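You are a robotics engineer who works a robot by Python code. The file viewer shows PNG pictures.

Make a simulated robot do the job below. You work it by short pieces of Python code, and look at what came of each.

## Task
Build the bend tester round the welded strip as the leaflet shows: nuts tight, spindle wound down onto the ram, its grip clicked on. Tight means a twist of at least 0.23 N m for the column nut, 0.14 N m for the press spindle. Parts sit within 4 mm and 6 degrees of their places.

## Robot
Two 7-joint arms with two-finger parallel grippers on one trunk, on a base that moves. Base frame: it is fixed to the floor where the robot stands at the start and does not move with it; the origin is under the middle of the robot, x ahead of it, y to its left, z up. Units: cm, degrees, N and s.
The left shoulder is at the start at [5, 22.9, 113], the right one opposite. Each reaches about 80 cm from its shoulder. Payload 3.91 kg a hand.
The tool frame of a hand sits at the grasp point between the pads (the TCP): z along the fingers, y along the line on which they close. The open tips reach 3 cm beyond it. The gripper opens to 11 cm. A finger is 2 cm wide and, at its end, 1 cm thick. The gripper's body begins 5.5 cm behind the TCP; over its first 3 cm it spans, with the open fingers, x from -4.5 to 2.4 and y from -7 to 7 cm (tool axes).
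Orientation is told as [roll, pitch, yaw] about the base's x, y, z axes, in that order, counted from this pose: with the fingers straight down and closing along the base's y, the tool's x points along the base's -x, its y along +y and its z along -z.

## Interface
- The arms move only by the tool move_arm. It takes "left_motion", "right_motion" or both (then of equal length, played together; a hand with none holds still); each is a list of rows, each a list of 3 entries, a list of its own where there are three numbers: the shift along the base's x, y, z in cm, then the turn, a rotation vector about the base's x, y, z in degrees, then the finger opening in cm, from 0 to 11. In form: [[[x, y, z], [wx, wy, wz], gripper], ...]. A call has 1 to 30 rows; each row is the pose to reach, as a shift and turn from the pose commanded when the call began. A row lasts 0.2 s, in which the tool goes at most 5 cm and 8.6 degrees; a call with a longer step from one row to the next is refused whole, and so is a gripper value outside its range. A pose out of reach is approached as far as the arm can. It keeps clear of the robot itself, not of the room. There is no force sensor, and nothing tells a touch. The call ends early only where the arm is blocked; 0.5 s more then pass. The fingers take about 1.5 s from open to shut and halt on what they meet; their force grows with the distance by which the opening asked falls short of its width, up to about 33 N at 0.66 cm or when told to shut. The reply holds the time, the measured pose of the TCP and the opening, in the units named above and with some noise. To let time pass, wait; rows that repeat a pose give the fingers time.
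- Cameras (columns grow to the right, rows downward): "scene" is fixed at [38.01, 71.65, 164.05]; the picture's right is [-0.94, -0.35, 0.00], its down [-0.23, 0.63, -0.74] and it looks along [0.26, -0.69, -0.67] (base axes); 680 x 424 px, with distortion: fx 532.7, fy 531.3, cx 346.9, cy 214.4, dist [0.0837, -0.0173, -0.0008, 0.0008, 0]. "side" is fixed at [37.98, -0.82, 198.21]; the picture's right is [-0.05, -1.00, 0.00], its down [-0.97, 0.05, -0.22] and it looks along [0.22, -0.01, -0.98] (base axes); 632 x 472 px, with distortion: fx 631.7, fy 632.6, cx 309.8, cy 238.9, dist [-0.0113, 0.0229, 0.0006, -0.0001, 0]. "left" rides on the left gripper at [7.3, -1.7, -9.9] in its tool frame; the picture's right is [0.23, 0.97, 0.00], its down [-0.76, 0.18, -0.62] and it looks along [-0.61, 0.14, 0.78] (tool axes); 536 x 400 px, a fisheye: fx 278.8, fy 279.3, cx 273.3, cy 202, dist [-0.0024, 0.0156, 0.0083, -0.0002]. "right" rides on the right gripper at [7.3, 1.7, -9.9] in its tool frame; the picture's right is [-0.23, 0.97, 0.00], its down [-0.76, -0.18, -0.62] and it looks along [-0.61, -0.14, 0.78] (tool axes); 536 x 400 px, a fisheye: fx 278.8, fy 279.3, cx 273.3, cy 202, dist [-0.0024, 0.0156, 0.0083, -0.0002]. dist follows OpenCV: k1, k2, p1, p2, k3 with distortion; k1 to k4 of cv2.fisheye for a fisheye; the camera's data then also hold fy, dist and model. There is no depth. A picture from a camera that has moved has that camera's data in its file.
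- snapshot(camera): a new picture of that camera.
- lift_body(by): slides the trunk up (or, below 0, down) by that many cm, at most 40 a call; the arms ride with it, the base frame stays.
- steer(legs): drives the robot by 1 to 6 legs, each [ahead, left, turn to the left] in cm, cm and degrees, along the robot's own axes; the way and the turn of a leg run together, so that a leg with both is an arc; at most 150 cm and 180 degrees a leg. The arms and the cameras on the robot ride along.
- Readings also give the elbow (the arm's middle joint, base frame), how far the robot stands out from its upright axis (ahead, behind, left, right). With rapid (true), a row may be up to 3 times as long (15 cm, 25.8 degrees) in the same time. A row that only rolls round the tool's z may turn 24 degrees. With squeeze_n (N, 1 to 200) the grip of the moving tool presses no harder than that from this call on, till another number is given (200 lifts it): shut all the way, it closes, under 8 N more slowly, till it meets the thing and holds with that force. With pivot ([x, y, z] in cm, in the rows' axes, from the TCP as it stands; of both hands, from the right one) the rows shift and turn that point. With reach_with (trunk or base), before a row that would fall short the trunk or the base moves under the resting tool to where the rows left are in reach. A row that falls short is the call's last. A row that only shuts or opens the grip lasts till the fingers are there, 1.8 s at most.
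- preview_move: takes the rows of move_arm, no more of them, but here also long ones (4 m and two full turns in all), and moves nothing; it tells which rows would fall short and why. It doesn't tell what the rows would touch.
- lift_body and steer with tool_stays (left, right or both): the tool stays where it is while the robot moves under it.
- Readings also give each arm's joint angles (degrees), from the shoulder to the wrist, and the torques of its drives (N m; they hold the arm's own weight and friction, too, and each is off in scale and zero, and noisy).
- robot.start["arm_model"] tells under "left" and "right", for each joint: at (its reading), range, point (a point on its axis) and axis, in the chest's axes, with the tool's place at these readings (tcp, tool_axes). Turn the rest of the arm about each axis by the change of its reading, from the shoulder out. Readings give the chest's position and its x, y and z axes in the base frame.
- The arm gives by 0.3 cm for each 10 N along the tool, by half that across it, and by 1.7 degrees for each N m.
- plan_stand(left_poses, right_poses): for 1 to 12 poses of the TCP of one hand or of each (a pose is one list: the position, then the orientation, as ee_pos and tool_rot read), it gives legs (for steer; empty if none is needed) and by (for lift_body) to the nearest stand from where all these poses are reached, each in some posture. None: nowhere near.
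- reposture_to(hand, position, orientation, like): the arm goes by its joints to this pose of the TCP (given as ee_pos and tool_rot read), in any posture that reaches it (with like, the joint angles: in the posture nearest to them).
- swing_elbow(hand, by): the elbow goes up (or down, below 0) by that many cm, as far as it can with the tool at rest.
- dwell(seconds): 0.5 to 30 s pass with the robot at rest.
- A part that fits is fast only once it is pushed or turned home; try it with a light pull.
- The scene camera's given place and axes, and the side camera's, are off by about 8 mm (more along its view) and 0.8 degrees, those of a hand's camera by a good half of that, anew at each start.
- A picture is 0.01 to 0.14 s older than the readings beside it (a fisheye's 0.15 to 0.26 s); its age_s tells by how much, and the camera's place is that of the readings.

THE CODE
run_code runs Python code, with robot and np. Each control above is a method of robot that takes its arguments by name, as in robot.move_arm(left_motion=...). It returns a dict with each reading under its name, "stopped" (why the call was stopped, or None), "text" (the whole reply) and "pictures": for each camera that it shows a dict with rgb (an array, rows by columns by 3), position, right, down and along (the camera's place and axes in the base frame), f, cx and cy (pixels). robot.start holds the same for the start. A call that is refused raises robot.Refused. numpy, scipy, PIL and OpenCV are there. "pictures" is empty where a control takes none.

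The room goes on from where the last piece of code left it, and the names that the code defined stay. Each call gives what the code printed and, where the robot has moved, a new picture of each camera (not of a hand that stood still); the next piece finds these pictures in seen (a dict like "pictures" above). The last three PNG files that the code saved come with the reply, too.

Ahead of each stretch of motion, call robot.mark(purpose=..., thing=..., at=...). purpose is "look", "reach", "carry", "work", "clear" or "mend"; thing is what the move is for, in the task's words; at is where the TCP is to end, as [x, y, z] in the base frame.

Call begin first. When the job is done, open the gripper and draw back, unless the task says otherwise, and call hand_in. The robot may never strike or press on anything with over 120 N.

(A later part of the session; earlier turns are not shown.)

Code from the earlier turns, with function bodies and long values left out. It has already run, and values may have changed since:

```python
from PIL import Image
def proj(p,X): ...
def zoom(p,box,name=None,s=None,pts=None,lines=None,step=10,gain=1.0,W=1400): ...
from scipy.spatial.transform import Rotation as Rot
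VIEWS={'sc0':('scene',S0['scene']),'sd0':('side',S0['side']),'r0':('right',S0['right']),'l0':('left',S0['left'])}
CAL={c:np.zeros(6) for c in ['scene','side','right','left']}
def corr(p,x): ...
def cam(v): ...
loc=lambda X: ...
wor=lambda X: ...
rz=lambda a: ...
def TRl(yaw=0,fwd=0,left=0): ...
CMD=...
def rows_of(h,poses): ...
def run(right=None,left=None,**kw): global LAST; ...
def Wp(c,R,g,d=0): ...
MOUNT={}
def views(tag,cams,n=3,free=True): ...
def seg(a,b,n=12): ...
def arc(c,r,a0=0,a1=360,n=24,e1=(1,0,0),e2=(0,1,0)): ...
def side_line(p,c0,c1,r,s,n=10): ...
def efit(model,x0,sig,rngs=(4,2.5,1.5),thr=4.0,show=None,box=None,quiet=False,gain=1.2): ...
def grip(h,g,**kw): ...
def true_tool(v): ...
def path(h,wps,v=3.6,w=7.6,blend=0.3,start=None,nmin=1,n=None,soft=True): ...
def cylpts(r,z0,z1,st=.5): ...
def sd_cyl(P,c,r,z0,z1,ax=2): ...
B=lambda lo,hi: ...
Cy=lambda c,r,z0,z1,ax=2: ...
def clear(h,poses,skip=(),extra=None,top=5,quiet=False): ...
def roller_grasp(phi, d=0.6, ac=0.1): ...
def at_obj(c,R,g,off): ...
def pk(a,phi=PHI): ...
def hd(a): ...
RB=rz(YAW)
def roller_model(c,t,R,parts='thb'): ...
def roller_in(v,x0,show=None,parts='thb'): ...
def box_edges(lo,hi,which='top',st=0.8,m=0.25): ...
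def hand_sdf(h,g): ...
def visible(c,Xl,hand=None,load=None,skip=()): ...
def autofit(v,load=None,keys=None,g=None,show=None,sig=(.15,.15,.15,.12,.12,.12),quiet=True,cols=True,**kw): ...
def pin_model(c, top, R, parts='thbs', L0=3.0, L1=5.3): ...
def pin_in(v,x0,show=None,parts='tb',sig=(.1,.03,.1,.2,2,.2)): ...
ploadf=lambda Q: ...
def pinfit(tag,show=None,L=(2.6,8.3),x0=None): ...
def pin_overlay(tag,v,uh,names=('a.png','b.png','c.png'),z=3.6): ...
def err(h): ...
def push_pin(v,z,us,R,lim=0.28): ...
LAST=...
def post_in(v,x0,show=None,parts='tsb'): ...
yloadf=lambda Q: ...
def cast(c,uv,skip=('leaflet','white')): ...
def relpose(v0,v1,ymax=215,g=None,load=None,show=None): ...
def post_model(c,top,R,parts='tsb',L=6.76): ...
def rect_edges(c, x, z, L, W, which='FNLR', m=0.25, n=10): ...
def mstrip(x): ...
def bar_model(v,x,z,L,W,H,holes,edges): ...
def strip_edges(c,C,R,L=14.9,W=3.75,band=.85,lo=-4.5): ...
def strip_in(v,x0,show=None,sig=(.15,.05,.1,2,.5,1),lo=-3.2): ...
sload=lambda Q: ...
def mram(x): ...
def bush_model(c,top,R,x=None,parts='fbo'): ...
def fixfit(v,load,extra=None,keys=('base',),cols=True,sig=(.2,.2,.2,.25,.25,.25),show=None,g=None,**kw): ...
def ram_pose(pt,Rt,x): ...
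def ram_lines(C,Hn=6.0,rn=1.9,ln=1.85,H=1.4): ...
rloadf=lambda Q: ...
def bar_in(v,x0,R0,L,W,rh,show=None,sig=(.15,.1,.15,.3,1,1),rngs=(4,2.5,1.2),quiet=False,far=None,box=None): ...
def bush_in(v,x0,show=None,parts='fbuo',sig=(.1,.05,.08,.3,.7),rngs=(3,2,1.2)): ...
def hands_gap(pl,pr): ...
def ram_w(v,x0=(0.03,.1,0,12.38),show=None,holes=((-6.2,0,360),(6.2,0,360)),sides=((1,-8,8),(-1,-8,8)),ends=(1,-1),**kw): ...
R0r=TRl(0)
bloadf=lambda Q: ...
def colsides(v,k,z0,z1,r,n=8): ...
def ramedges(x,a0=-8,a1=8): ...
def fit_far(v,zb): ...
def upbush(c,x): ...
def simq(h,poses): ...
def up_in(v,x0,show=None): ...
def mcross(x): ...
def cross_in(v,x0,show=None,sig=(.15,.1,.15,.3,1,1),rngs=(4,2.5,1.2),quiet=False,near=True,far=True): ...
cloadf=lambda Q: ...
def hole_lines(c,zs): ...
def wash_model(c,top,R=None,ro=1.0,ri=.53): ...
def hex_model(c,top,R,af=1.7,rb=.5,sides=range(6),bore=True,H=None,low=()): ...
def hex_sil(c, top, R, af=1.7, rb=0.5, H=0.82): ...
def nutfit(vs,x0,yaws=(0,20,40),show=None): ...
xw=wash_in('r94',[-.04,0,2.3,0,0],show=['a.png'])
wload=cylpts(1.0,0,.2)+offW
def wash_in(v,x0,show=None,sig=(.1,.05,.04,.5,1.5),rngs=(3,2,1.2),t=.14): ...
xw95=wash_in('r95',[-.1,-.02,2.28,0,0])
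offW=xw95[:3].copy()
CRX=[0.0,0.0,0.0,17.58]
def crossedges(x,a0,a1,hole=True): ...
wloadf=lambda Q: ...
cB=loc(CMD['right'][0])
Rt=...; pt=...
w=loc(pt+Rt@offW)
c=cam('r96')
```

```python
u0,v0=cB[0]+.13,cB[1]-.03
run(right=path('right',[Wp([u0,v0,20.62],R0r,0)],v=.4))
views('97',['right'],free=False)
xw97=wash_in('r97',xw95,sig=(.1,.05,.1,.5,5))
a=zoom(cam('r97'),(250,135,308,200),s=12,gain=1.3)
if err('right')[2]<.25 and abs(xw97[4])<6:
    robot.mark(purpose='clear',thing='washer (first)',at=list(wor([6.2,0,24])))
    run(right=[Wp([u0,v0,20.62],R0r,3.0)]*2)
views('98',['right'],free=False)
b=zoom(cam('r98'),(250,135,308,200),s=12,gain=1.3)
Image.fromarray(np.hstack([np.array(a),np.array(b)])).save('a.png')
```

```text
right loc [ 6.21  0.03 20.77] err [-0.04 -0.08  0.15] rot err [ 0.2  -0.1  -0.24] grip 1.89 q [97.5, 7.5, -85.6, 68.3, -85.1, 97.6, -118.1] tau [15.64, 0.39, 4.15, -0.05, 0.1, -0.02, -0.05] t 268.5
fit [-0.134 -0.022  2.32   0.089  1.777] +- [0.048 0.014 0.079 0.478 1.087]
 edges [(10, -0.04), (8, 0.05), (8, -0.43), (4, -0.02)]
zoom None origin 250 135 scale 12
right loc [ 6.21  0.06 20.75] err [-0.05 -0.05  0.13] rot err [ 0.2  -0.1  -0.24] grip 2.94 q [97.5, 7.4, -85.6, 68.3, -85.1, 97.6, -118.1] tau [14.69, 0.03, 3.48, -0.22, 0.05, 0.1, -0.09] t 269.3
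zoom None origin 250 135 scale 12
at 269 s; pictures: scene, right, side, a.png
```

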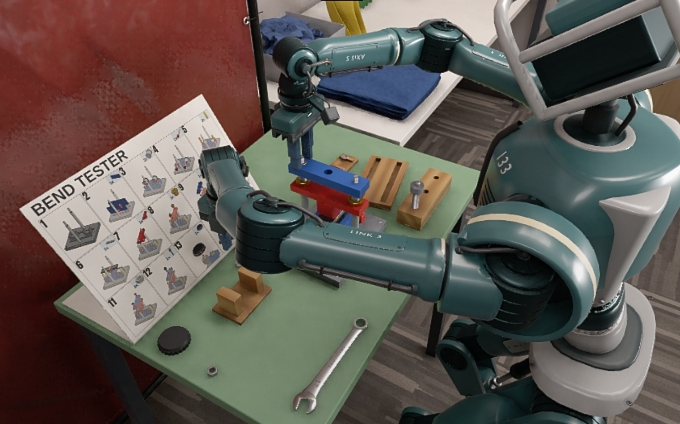

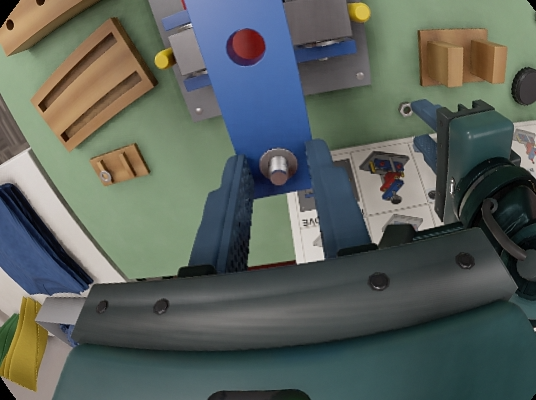

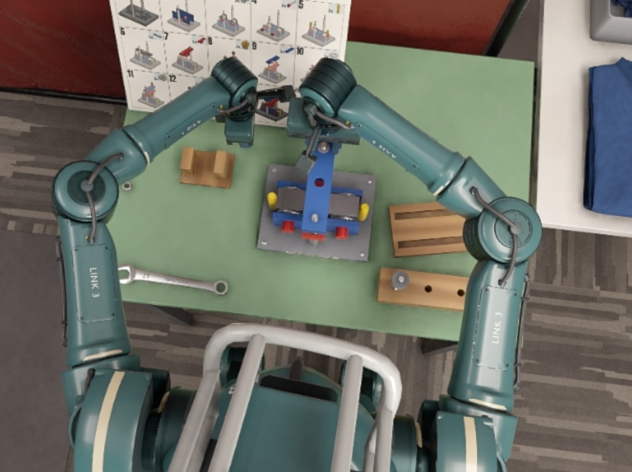

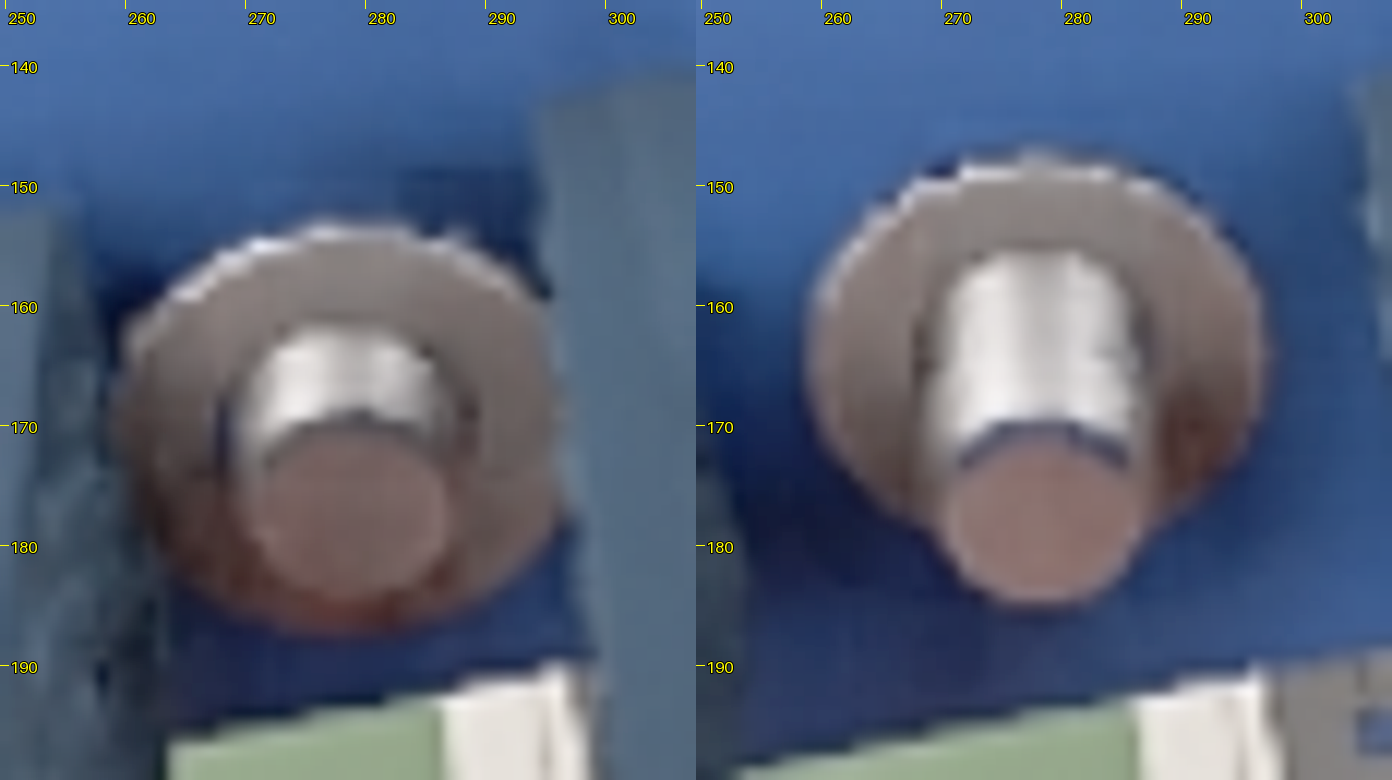

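```python
c=cam('r93'); xa=efit(lambda x:wash_model(c,wor([x[0],x[1],-.15]),ri=.55),[12.83,-22.9],[.3,.3],rngs=(3,2,1.2)); xb=efit(lambda x:wash_model(c,wor([x[0],x[1],-.15]),ri=.55),[12.06,-27.03],[.3,.3],rngs=(3,2,1.2))
t=np.r_[xb-xa+[12.95,-22.85],2.1]; print(t)
pr=path('right',[Wp([u0,v0,23.6],R0r,3.0),Wp([11.5,-24,17],R0r,3.0),Wp(t+[0,0,5],R0r,3.0),Wp(t,R0r,3.0)],blend=.42,v=3.2)
cl=clear('right',pr,skip=('wrack',)); print(robot.preview_move(right_motion=rows_of('right',pr))['text'])
robot.mark(purpose='reach',thing='washer (second)',at=list(wor([12.06,-27.03,2.08])))
run(right=pr)
views('99',['right'])
xw=wash_in('r99',[0,0,2.28,0,0],show=['a.png'],sig=(.2,.2,.08,.5,1),rngs=(5,3,1.2))
```

```text
fit [ 12.863 -22.896] +- [0.01  0.007]
 edges [(18, -0.26), (12, 0.53)]
fit [ 12.135 -27.039] +- [0.008 0.008]
 edges [(18, -0.16), (12, 0.36)]
[ 12.22 -26.99   2.1 ]
clearance ['finger-studF 0.85 @2', 'finger-table 1.02 @17', 'finger-cross 1.23 @0', 'finger-colF 3.28 @0', 'finger-bushF 5.53 @0']
every row is in reach
right loc [ 12.02 -27.21   2.14] err [-0.21 -0.22  0.04] rot err [ 0.2  -0.1  -0.24] grip 2.96 q [79.1, 36.3, -90.0, 65.0, -95.3, 80.3, -150.4] tau [15.14, 0.11, 3.94, 0.48, 0.03, -0.07, -0.07] t 273.1
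fit [-0.117  0.016  2.46  -0.051  0.684] +- [0.067 0.015 0.11  0.474 1.107]
 edges [(10, -0.05), (8, -0.1), (8, 0.02), (6, -0.16)]
zoom None origin 247 136 scale 14
at 273 s; pictures: scene, right, side, a.png
```

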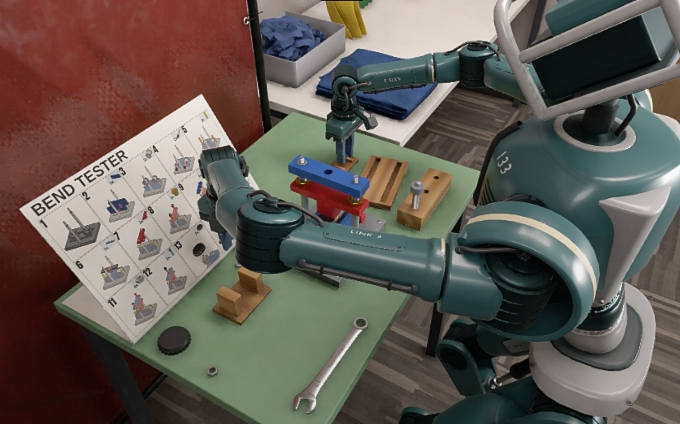

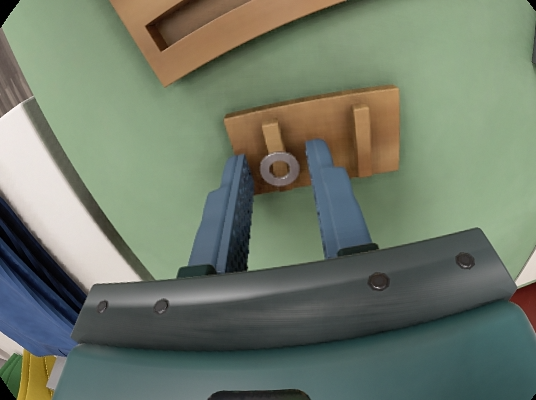

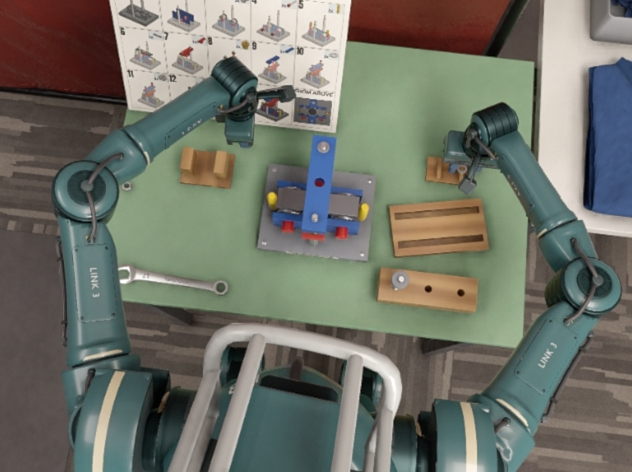

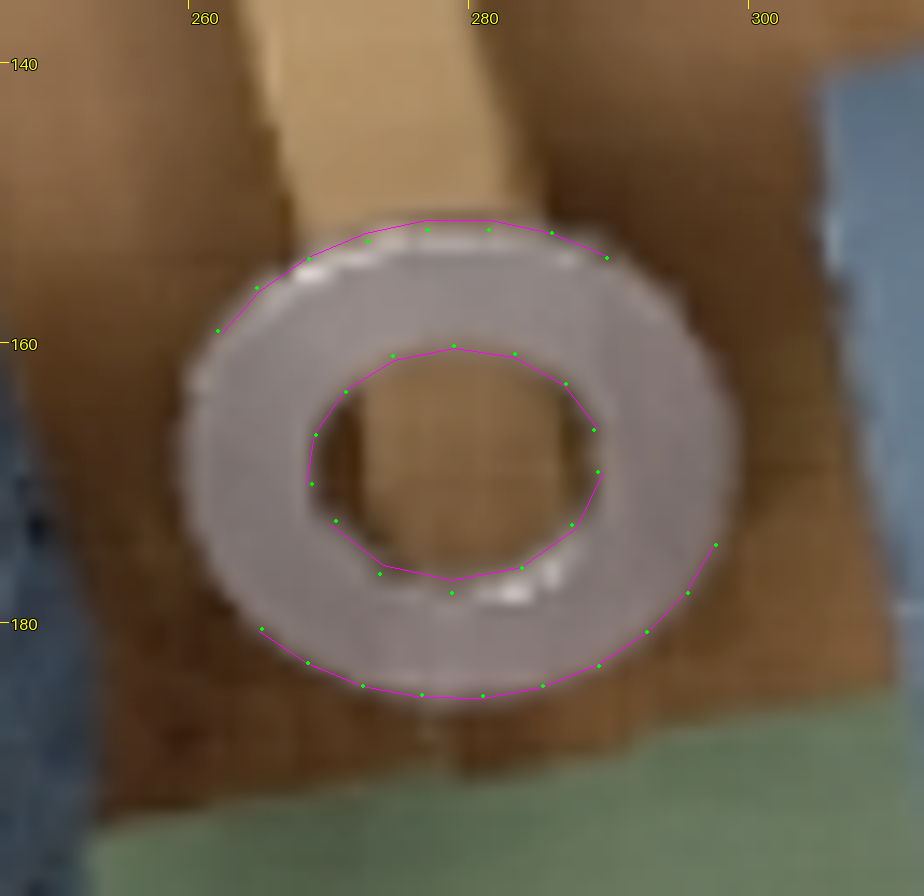

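```python
grip('right',0)
views('100',['right'])
xw=wash_in('r100',[-.02,0,2.29,0,0]); offW=xw[:3].copy(); wload=cylpts(1.0,0,.2)+offW
assert 1.7<LAST['right_grip_width']<2.1
pr=path('right',[at_obj([11.5,-26.3,10],R0r,0,offW),at_obj([-4.5,-5,22.5],R0r,0,offW),at_obj([-6.08,-.3,22.3],R0r,0,offW),at_obj([-6.08,.1,19.75],R0r,0,offW)],blend=.45,v=3.0)
cl=clear('right',pr,extra=wload,skip=('wrack','table')); print(robot.preview_move(right_motion=rows_of('right',pr))['text'])
robot.mark(purpose='carry',thing='washer (second)',at=list(wor([-6.2,0,20.6])))
run(right=pr)
views('101',['right'])
xw=wash_in('r101',xw); offW=xw[:3].copy()
pt,Rt=fixfit('r101',wloadf,cols=False,extra=[seg([-8.2,-1.7,17.58],[-8.2,1.7,17.58],10),arc([-6.2,-.01,17.6],.5,120,240,8),arc([-6.2,-.01,19.0],.39,-50,50,6),arc([0,0,17.58],.85,0,360,16)]+[seg([-8,s*2.0,17.58],[-7.3,s*2.0,17.58],4) for s in(-1,1)],rngs=(5,3,1.5),show=['a.png'])
w=loc(pt+Rt@offW); print('washer',w)
c=cam('r101'); zoom(c,(255,135,302,192),'b.png',s=18,lines=[proj(c,wor(arc([-6.2,-.01,z],r)[0])) for z,r in((19,.39),(17.6,.5))],gain=1.3)
```

```text
right loc [ 12.02 -27.21   2.13] err [-0.21 -0.22  0.03] rot err [ 0.2  -0.1  -0.24] grip 1.8 q [79.1, 36.3, -90.0, 65.0, -95.3, 80.3, -150.4] tau [15.45, 0.52, 4.01, 0.61, 0.11, -0.04, -0.05] t 274.0
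fit [-0.113 -0.021  2.3   -0.035  0.71 ] +- [0.025 0.01  0.039 0.473 0.82 ]
 edges [(10, -0.06), (8, -0.14), (8, 0.07), (6, -0.11)]
clearance ['finger-studN 0.17 @19', 'load-studN 0.83 @19', 'finger-cross 1.57 @19', 'load-cross 2.15 @19', 'finger-colN 3.57 @19']
every row is in reach
right loc [-6.42  0.01 22.04] err [-0.23 -0.11 -0.01] rot err [ 0.2  -0.   -0.24] grip 1.79 q [100.6, 15.3, -83.3, 99.4, -78.4, 97.5, -94.1] tau [12.67, 0.66, 4.52, -0.54, 0.06, -0.09, -0.11] t 278.1
fit [-0.098 -0.006  2.362 -0.063  2.789] +- [0.075 0.017 0.127 0.47  1.589]
 edges [(10, 0.07), (8, -0.32), (8, 0.01), (6, -0.36)]
fit [ 0.019  0.035 -0.076 -0.127 -0.022 -0.038] +- [0.02  0.015 0.022 0.041 0.046 0.056]
 edges [(16, -0.05), (17, 0.04), (19, 0.12), (9, -0.12), (10, -0.26), (7, -0.09), (6, 0.4), (11, -0.05), (4, -0.16), (4, 0.35)]
zoom None origin 169 29 scale 4
r101 tool loc [-6.35  0.06 22.13] vs cmd [-0.16 -0.06  0.08] rot [ 0.13 -0.14 -0.32]
washer [-6.25  0.06 19.76]
zoom b.png origin 255 135 scale 18
at 278 s; pictures: scene, right, side, a.png, b.png
```

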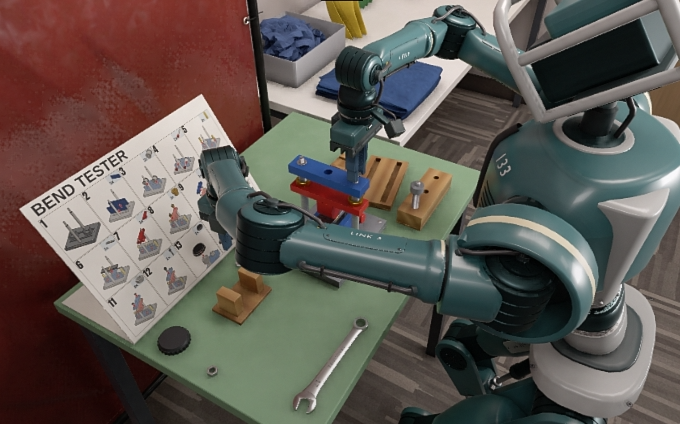

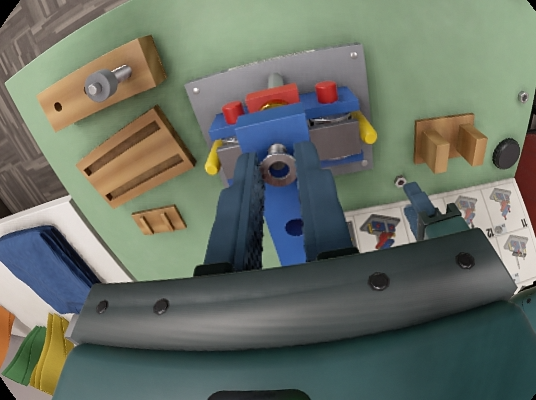

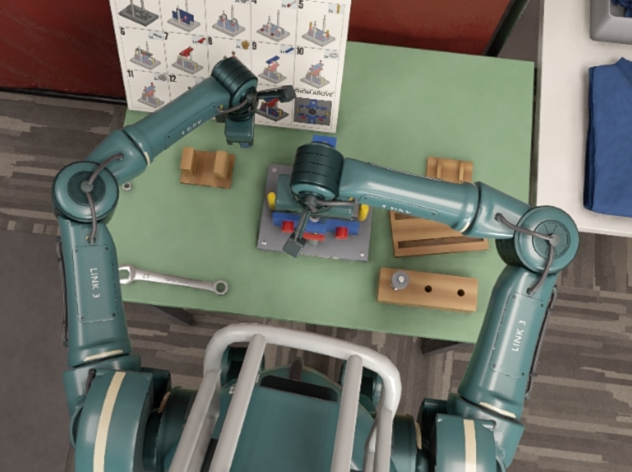

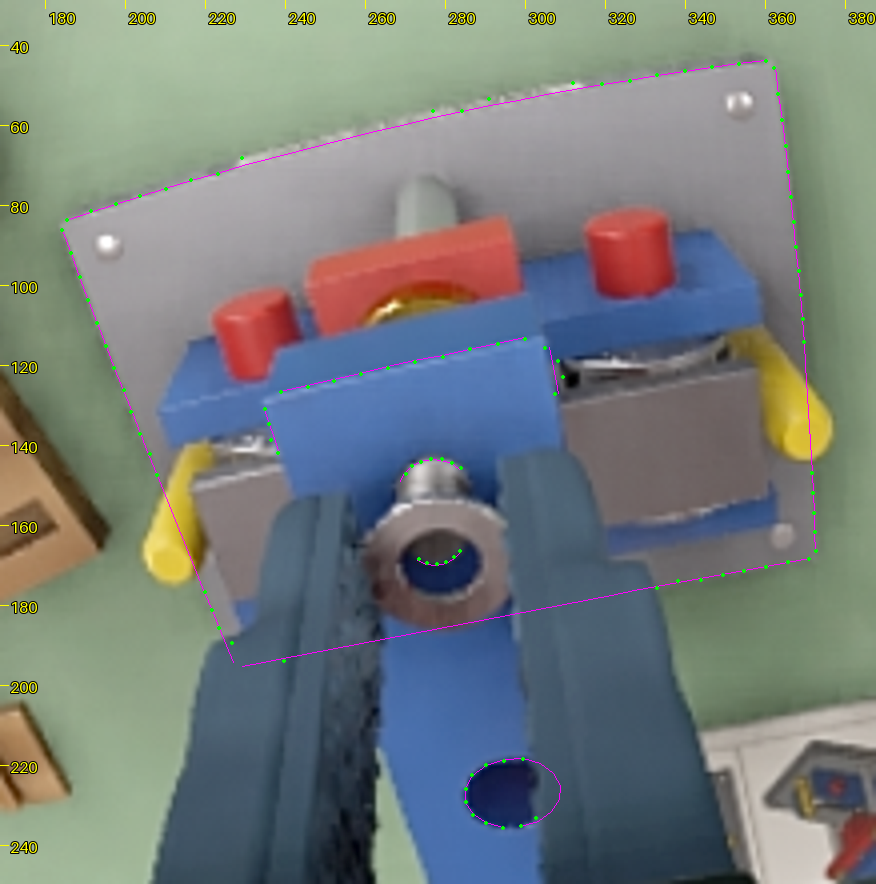

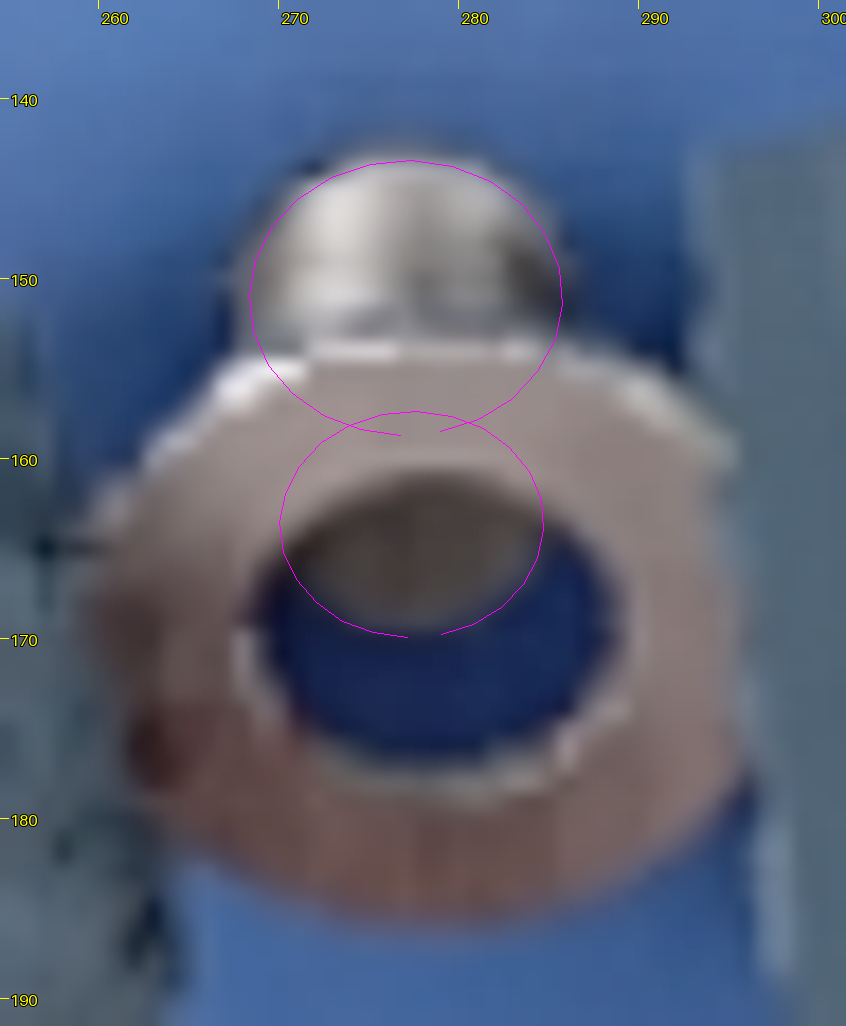

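```python
cB=loc(CMD['right'][0]); u0,v0=cB[0]+.05,cB[1]-.06
run(right=path('right',[Wp([u0,v0,21.6],R0r,0),Wp([u0,v0,20.62],R0r,0)],v=.45))
views('102',['right'],free=False)
x2=wash_in('r102',xw,sig=(.1,.05,.1,.5,5))
a=zoom(cam('r102'),(250,135,308,200),s=12,gain=1.3)
if err('right')[2]<.25 and abs(x2[4])<8:
    robot.mark(purpose='clear',thing='washer (second)',at=list(wor([-6.2,0,24])))
    run(right=[Wp([u0,v0,20.62],R0r,3.0)]*2,squeeze_n=200)
views('103',['right','side','scene'],free=False)
b=zoom(cam('r103'),(250,135,308,200),s=12,gain=1.3)
Image.fromarray(np.hstack([np.array(a),np.array(b)])).save('a.png')
zoom(cam('r103'),(30,20,180,140),'b.png',s=8)
```

```text
right loc [-6.22  0.04 20.67] err [-0.08 -0.02  0.05] rot err [ 0.2  -0.1  -0.24] grip 1.79 q [99.3, 15.7, -84.3, 100.2, -79.9, 96.3, -94.0] tau [12.78, 0.42, 4.6, -0.56, 0.09, -0.04, -0.07] t 279.8
fit [-0.089 -0.018  2.337  0.058  4.274] +- [0.048 0.012 0.08  0.49  1.174]
 edges [(9, 0.03), (8, -0.21), (7, 0.22), (6, -0.09)]
zoom None origin 250 135 scale 12
right loc [-6.22  0.03 20.67] err [-0.08 -0.03  0.05] rot err [ 0.2  -0.1  -0.24] grip 2.99 q [99.2, 15.7, -84.3, 100.2, -79.9, 96.3, -94.0] tau [12.85, 0.03, 4.49, -0.51, 0.12, -0.06, -0.07] t 280.6
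zoom None origin 250 135 scale 12
zoom b.png origin 30 20 scale 8
at 281 s; pictures: scene, right, side, a.png, b.png
```

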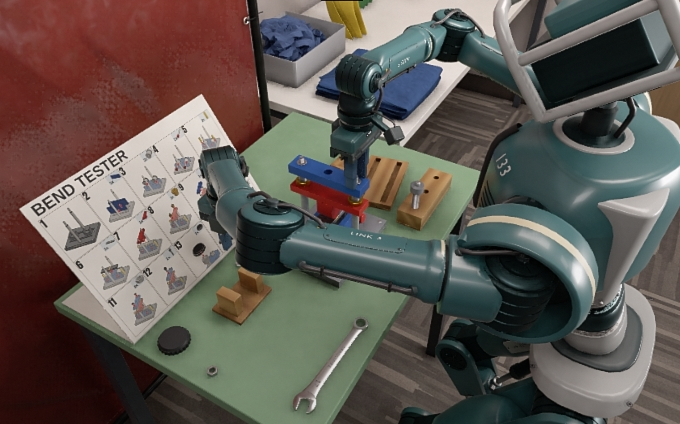

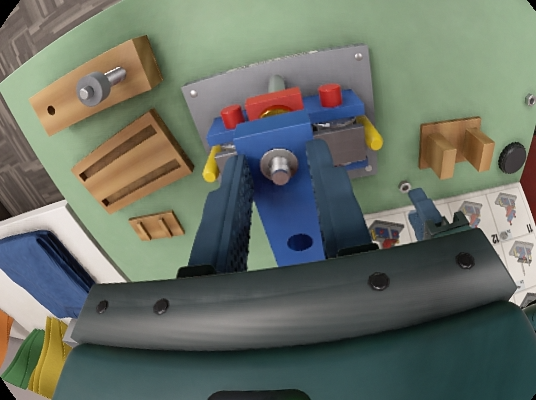

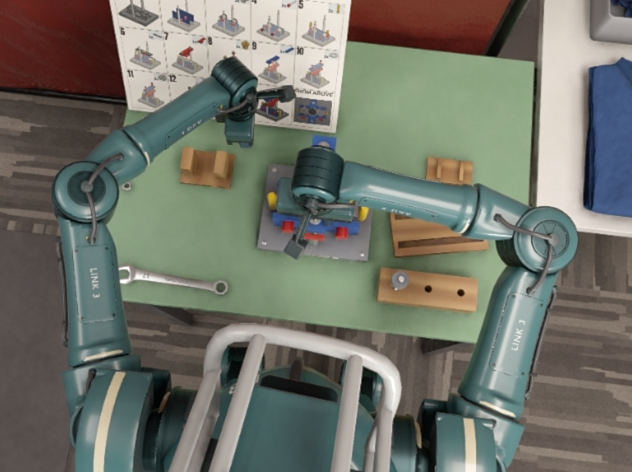

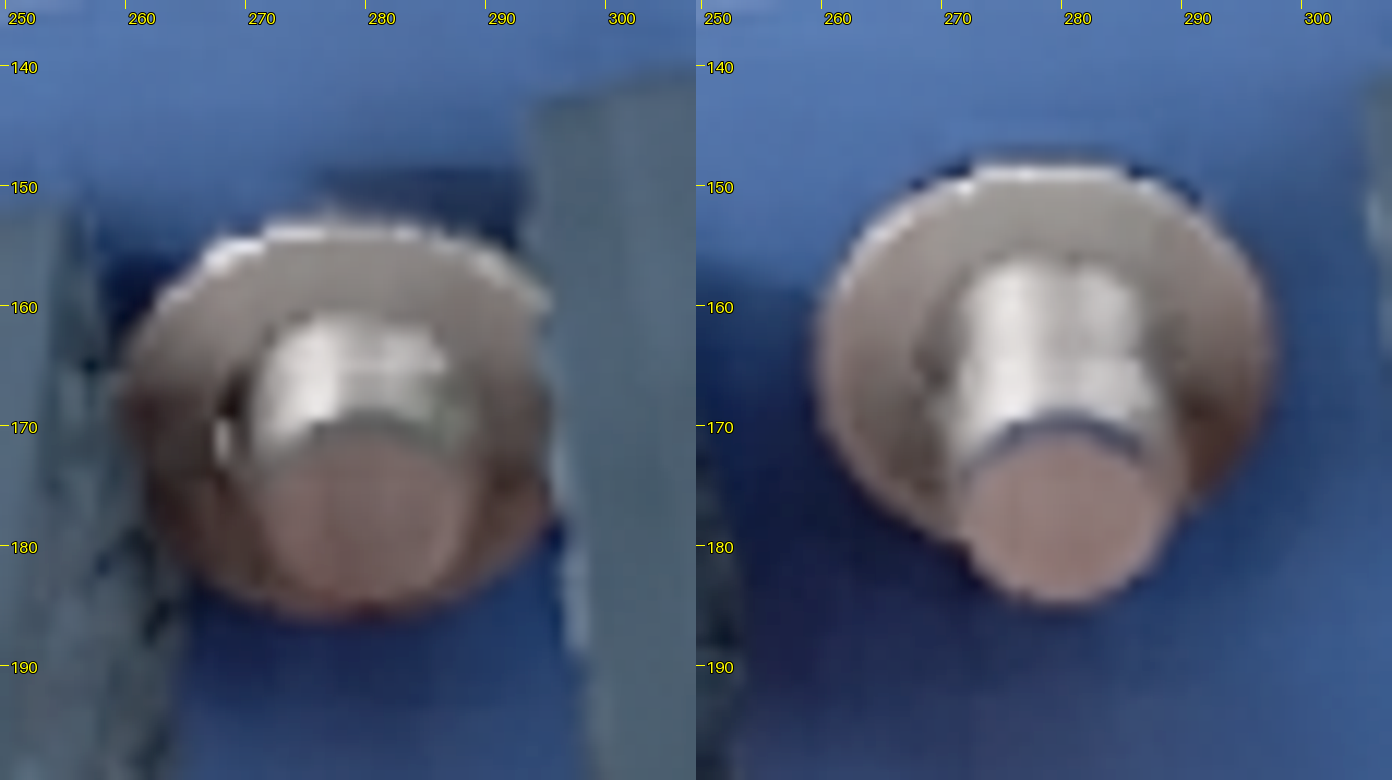

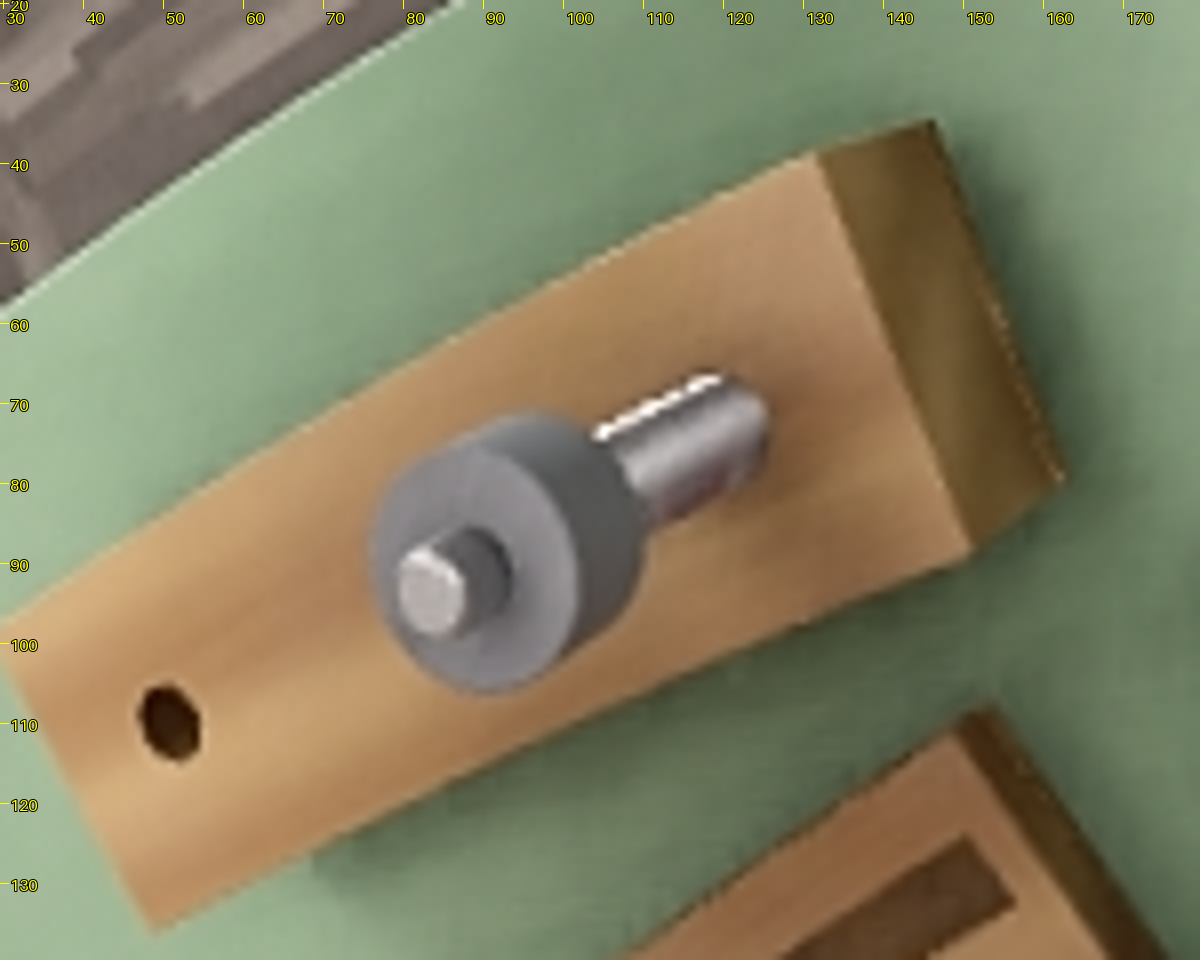

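```python
def spin_model(c,x,P,parts='hsbt'):
    # x: head top centre (world), R; P: rh,hh,rs,hs,rsh
    top,R=x; rh,hh,rs,hs,rsh=P; e1,e2,ax=R.T; w=c['position']-top; d=np.degrees(np.arctan2(w@e2,w@e1)); M=[]
    if 'h' in parts: M+=[(c,)+arc(top,rh,d-80,d+80,12,e1,e2),(c,)+arc(top,rh,d+100,d+150,4,e1,e2),(c,)+arc(top,rh,d-150,d-100,4,e1,e2)]
    if 'b' in parts: M+=[(c,)+arc(top-hh*ax,rh,d-80,d-40,4,e1,e2),(c,)+arc(top-hh*ax,rh,d+40,d+80,4,e1,e2)]+[(c,)+side_line(c,top-.2*ax,top-(hh-.2)*ax,rh,s,3) for s in(-1,1)]
    if 't' in parts: M+=[(c,)+arc(top+hs*ax,rs-.1,0,360,10,e1,e2),(c,)+arc(top,rs,d-70,d+70,6,e1,e2)]
    if 's' in parts: M+=[(c,)+side_line(c,top-(hh+2.2)*ax,top-(hh+4.2)*ax,rsh,s,6) for s in(-1,1)]
    return M
pt,Rt=fixfit('r103',None,cols=False,extra=[seg([-8.2,-1.7,17.58],[-8.2,1.7,17.58],10),arc([-6.2,-.01,19.0],.39,0,360,12)],rngs=(5,3,1.5),quiet=True)
def msp(x):
    R=RB@Rot.from_rotvec(np.radians([x[3],x[4],0])).as_matrix()
    return sum([spin_model(cam(v),(wor(x[:3]),R),x[5:],p) for v,p in(('r103','hsbt'),('r101','hsbt'),('r63','hsbt'),('sc85','hsbt'),('sd85','ht'))],[])
xsp=efit(msp,[-12.8,-15.9,8.1,0,0,1.48,1.5,.6,.9,.78],[.3,.3,.3,1,1,.1,.2,.1,.2,.05],rngs=(4,3,2,1.2),show=['a.png','x.png','b.png'])
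xn1=efit(lambda x:hex_sil(cam('l93'),wor([x[0],x[1],x[3]]),RB@rz(x[2]),af=x[5],rb=x[4]),[12.92,15.4,5,-1.03,.52,1.7],[.3,.3,10,.03,.05,.03],rngs=(3,2,1.2),show=['c.png']); print('tool',loc(true_tool('l93')[0]),loc(CMD['left'][0]))
```

```text
r103 tool loc [-6.27 -0.08 20.58] vs cmd [-0.13 -0.14 -0.04] rot [ 0.18 -0.17 -0.36]
fit [-12.792 -15.944   8.182  -0.849  -1.29    1.482   1.56    0.569   0.837   0.721] +- [0.006 0.014 0.02  0.389 0.133 0.006 0.037 0.009 0.021 0.009]
 edges [(11, -0.04), (4, 0.09), (4, -0.08), (4, -0.15), (4, -0.27), (3, 0.36), (3, 0.04), (10, -0.03), (6, -0.25), (6, 0.09), (6, -0.05), (12, -0.05), (4, 0.39), (4, 0.14), (4, -0.29), (4, 0.01), (3, 0.07), (3, 0.18), (10, 0.04), (6, -0.32), (6, -0.06), (6, -0.13), (12, -0.02), (4, -0.44), (4, -0.08), (4, 0.19), (4, 0.2), (3, -0.21), (3, -0.01), (10, -0.04), (6, -0.08), (6, -0.5), (6, 0.28), (12, 0.16), (4, -0.07), (4, -0.05), (4, 0.16), (4, 0.37), (3, 0.6), (3, 0.04), (10, 0.07), (6, 0.18), (6, 0.33), (6, -0.18), (12, 0.0), (4, -0.03), (3, 0.2), (10, 0.05), (3, 1.35)]
zoom None origin 61 55 scale 14
zoom None origin 69 53 scale 14
zoom None origin 144 194 scale 14
fit [12.836 15.363  6.021 -1.032  0.523  1.645] +- [0.009 0.015 1.462 0.03  0.009 0.013]
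 edges [(4, -0.01), (4, 0.04), (4, 0.09), (4, 0.37), (4, 0.01), (4, -0.09), (12, 0.01)]
zoom None origin 241 104 scale 15
tool [12.93 15.46  5.5 ] [12.84 15.47  5.5 ]
at 281 s; pictures: x.png, b.png, c.png
```

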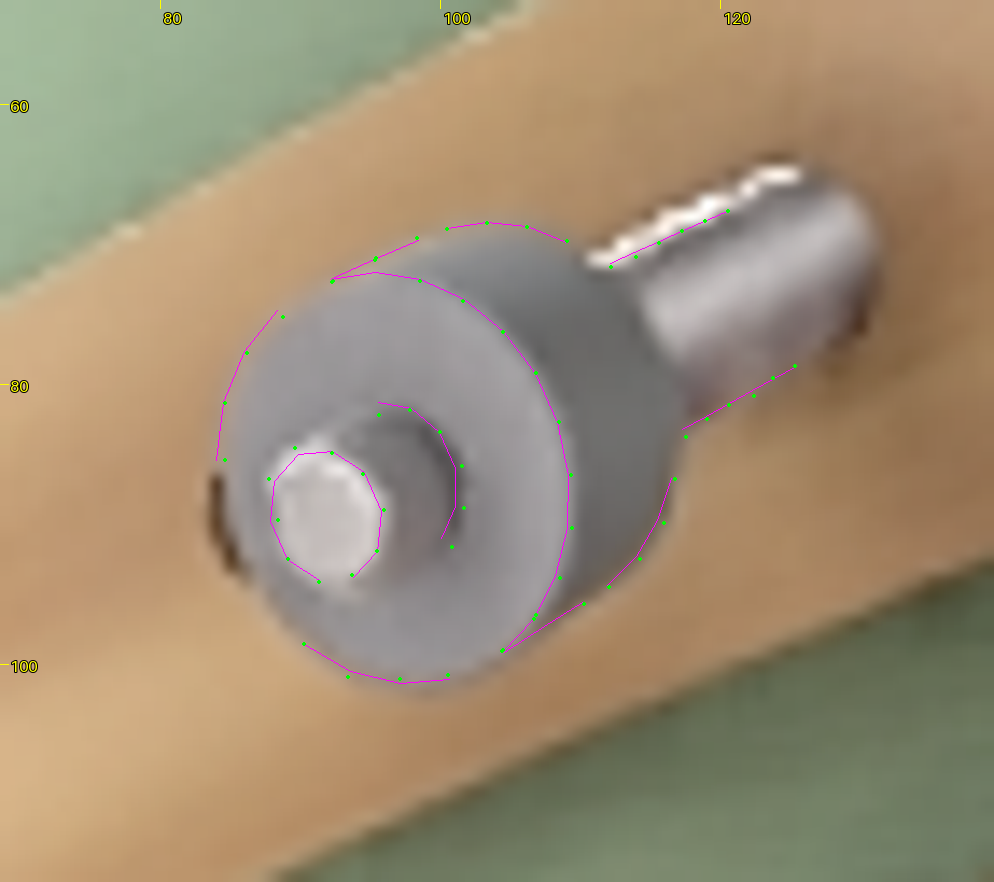

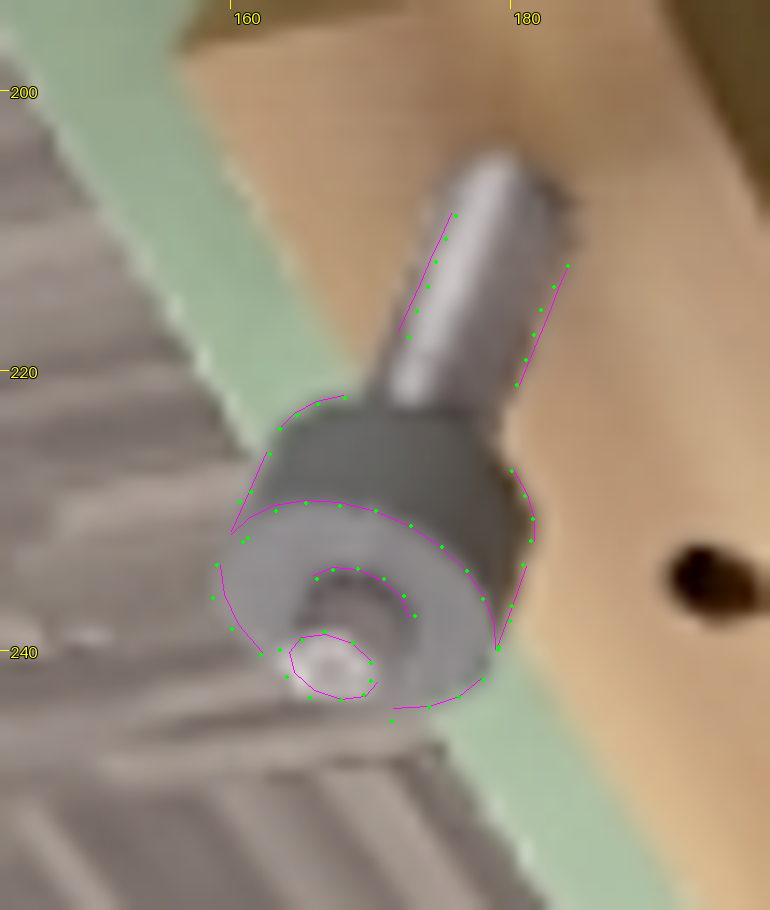

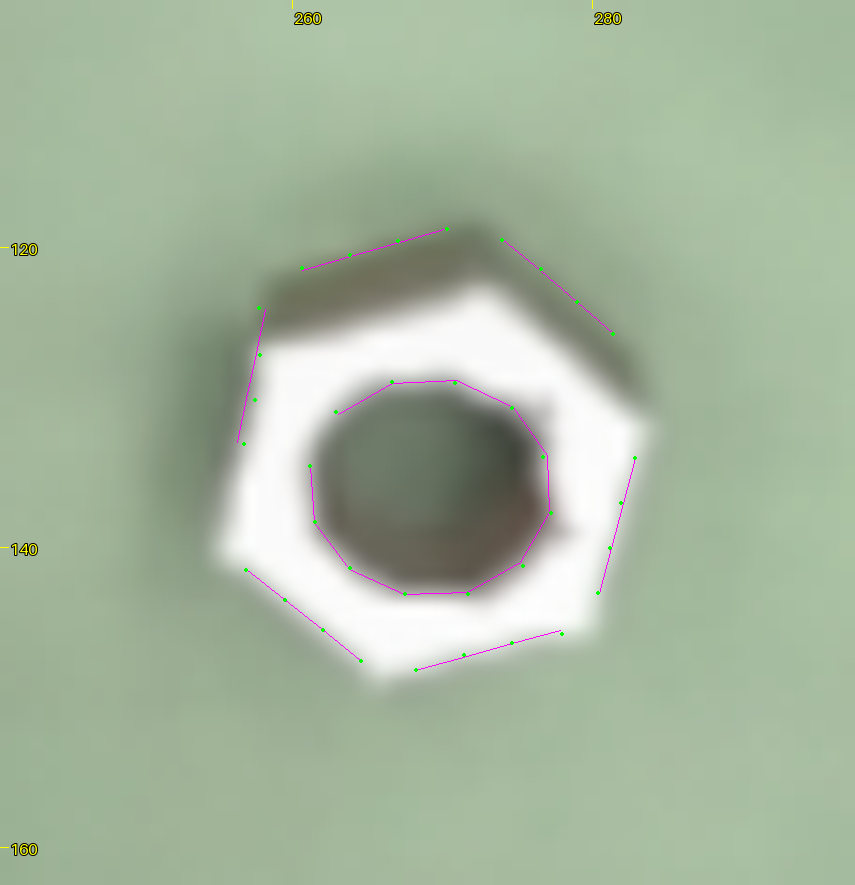

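```python
RSP=TRl(55)
pr=path('right',[Wp([u0,v0,23.6],R0r,3.0),Wp([-11.5,-13,22],TRl(35),4.5),Wp([-12.7,-15.85,14.3],RSP,5.0)],blend=.42,v=3.0)
cl=clear('right',pr); print(robot.preview_move(right_motion=rows_of('right',pr))['text'])
LN=TRl(96)
pl=path('left',[Wp([12.76,15.39,1.18],LN,2.8)],v=1.2); clear('left',pl)
robot.mark(purpose='reach',thing='column nut (far)',at=list(wor([12.84,15.36,1.12])))
run(right=pr,left=pl)
views('104',['right','left'])
def nut_in(v,x0,show=None,sig=(.1,.05,.06,3,.5,1),rngs=(3,2,1.2),sides=(0,1,2,3,4,5),quiet=False):
    # x: top centre in tool axes, turn, tilts; flats 0 and 3 face the pads
    h=VIEWS[v][0]; c=dict(corr(MOUNT[h],CAL[h]),rgb=VIEWS[v][1]['rgb'])
    def m(x):
        R=Rot.from_rotvec(np.radians([x[4],x[5],0])).as_matrix()@rz(x[3])@np.array([[0,1,0],[1,0,0],[0,0,-1.]])
        return hex_model(c,x[:3],R,1.66,.52,[k for k in sides if k in(4,5)]+[k for k in sides if k in(0,3)],True,.82,[k for k in sides if k in(1,2)])
    return efit(m,x0,sig,show=show,rngs=rngs,quiet=quiet)
xn=nut_in('l104',[0,0,2.14,0,0,0],show=['a.png'],sig=(.2,.2,.1,5,.3,.3),rngs=(4,2,1.2))
Image.fromarray(VIEWS['r104'][1]['rgb']).resize((1072,800),Image.BICUBIC).save('b.png')
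```

```text
clearance ['finger-studN 0.94 @0', 'finger-cross 1.12 @0', 'finger-spin 2.64 @12', 'finger-colN 3.18 @0', 'finger-bushN 5.42 @0']
every row is in reach
clearance ['finger-table 0.10 @7', 'finger-leaflet 1.38 @7', 'finger-stand 1.73 @2', 'body-leaflet 2.66 @7', 'body-stand 3.15 @7']
right loc [-12.81 -15.92  14.28] err [-0.11 -0.07 -0.02] rot err [0.34 0.13 0.06] grip 4.99 q [87.1, 49.4, -82.3, 131.5, -87.5, 95.0, -152.8] tau [10.16, -0.09, 3.77, 0.1, 0.17, -0.02, 0.0] t 283.6
left loc [12.79 15.23  1.19] err [ 0.03 -0.16  0.01] rot err [ 0.21 -0.08 -0.04] grip 2.85 q [89.6, 19.1, -113.5, 59.3, -78.0, 69.6, -46.0] tau [15.12, -0.34, 4.68, -1.11, 0.06, -0.16, 0.01] t 283.6
fit [-0.09  -0.024  2.17   0.938 -0.012 -0.045] +- [0.033 0.009 0.052 1.141 0.295 0.297]
 edges [(4, 0.1), (4, 0.05), (4, 0.07), (4, 0.12), (4, 0.14), (4, 0.02), (12, -0.35)]
zoom None origin 233 137 scale 13
at 284 s; pictures: scene, right, left, side, a.png, b.png
```

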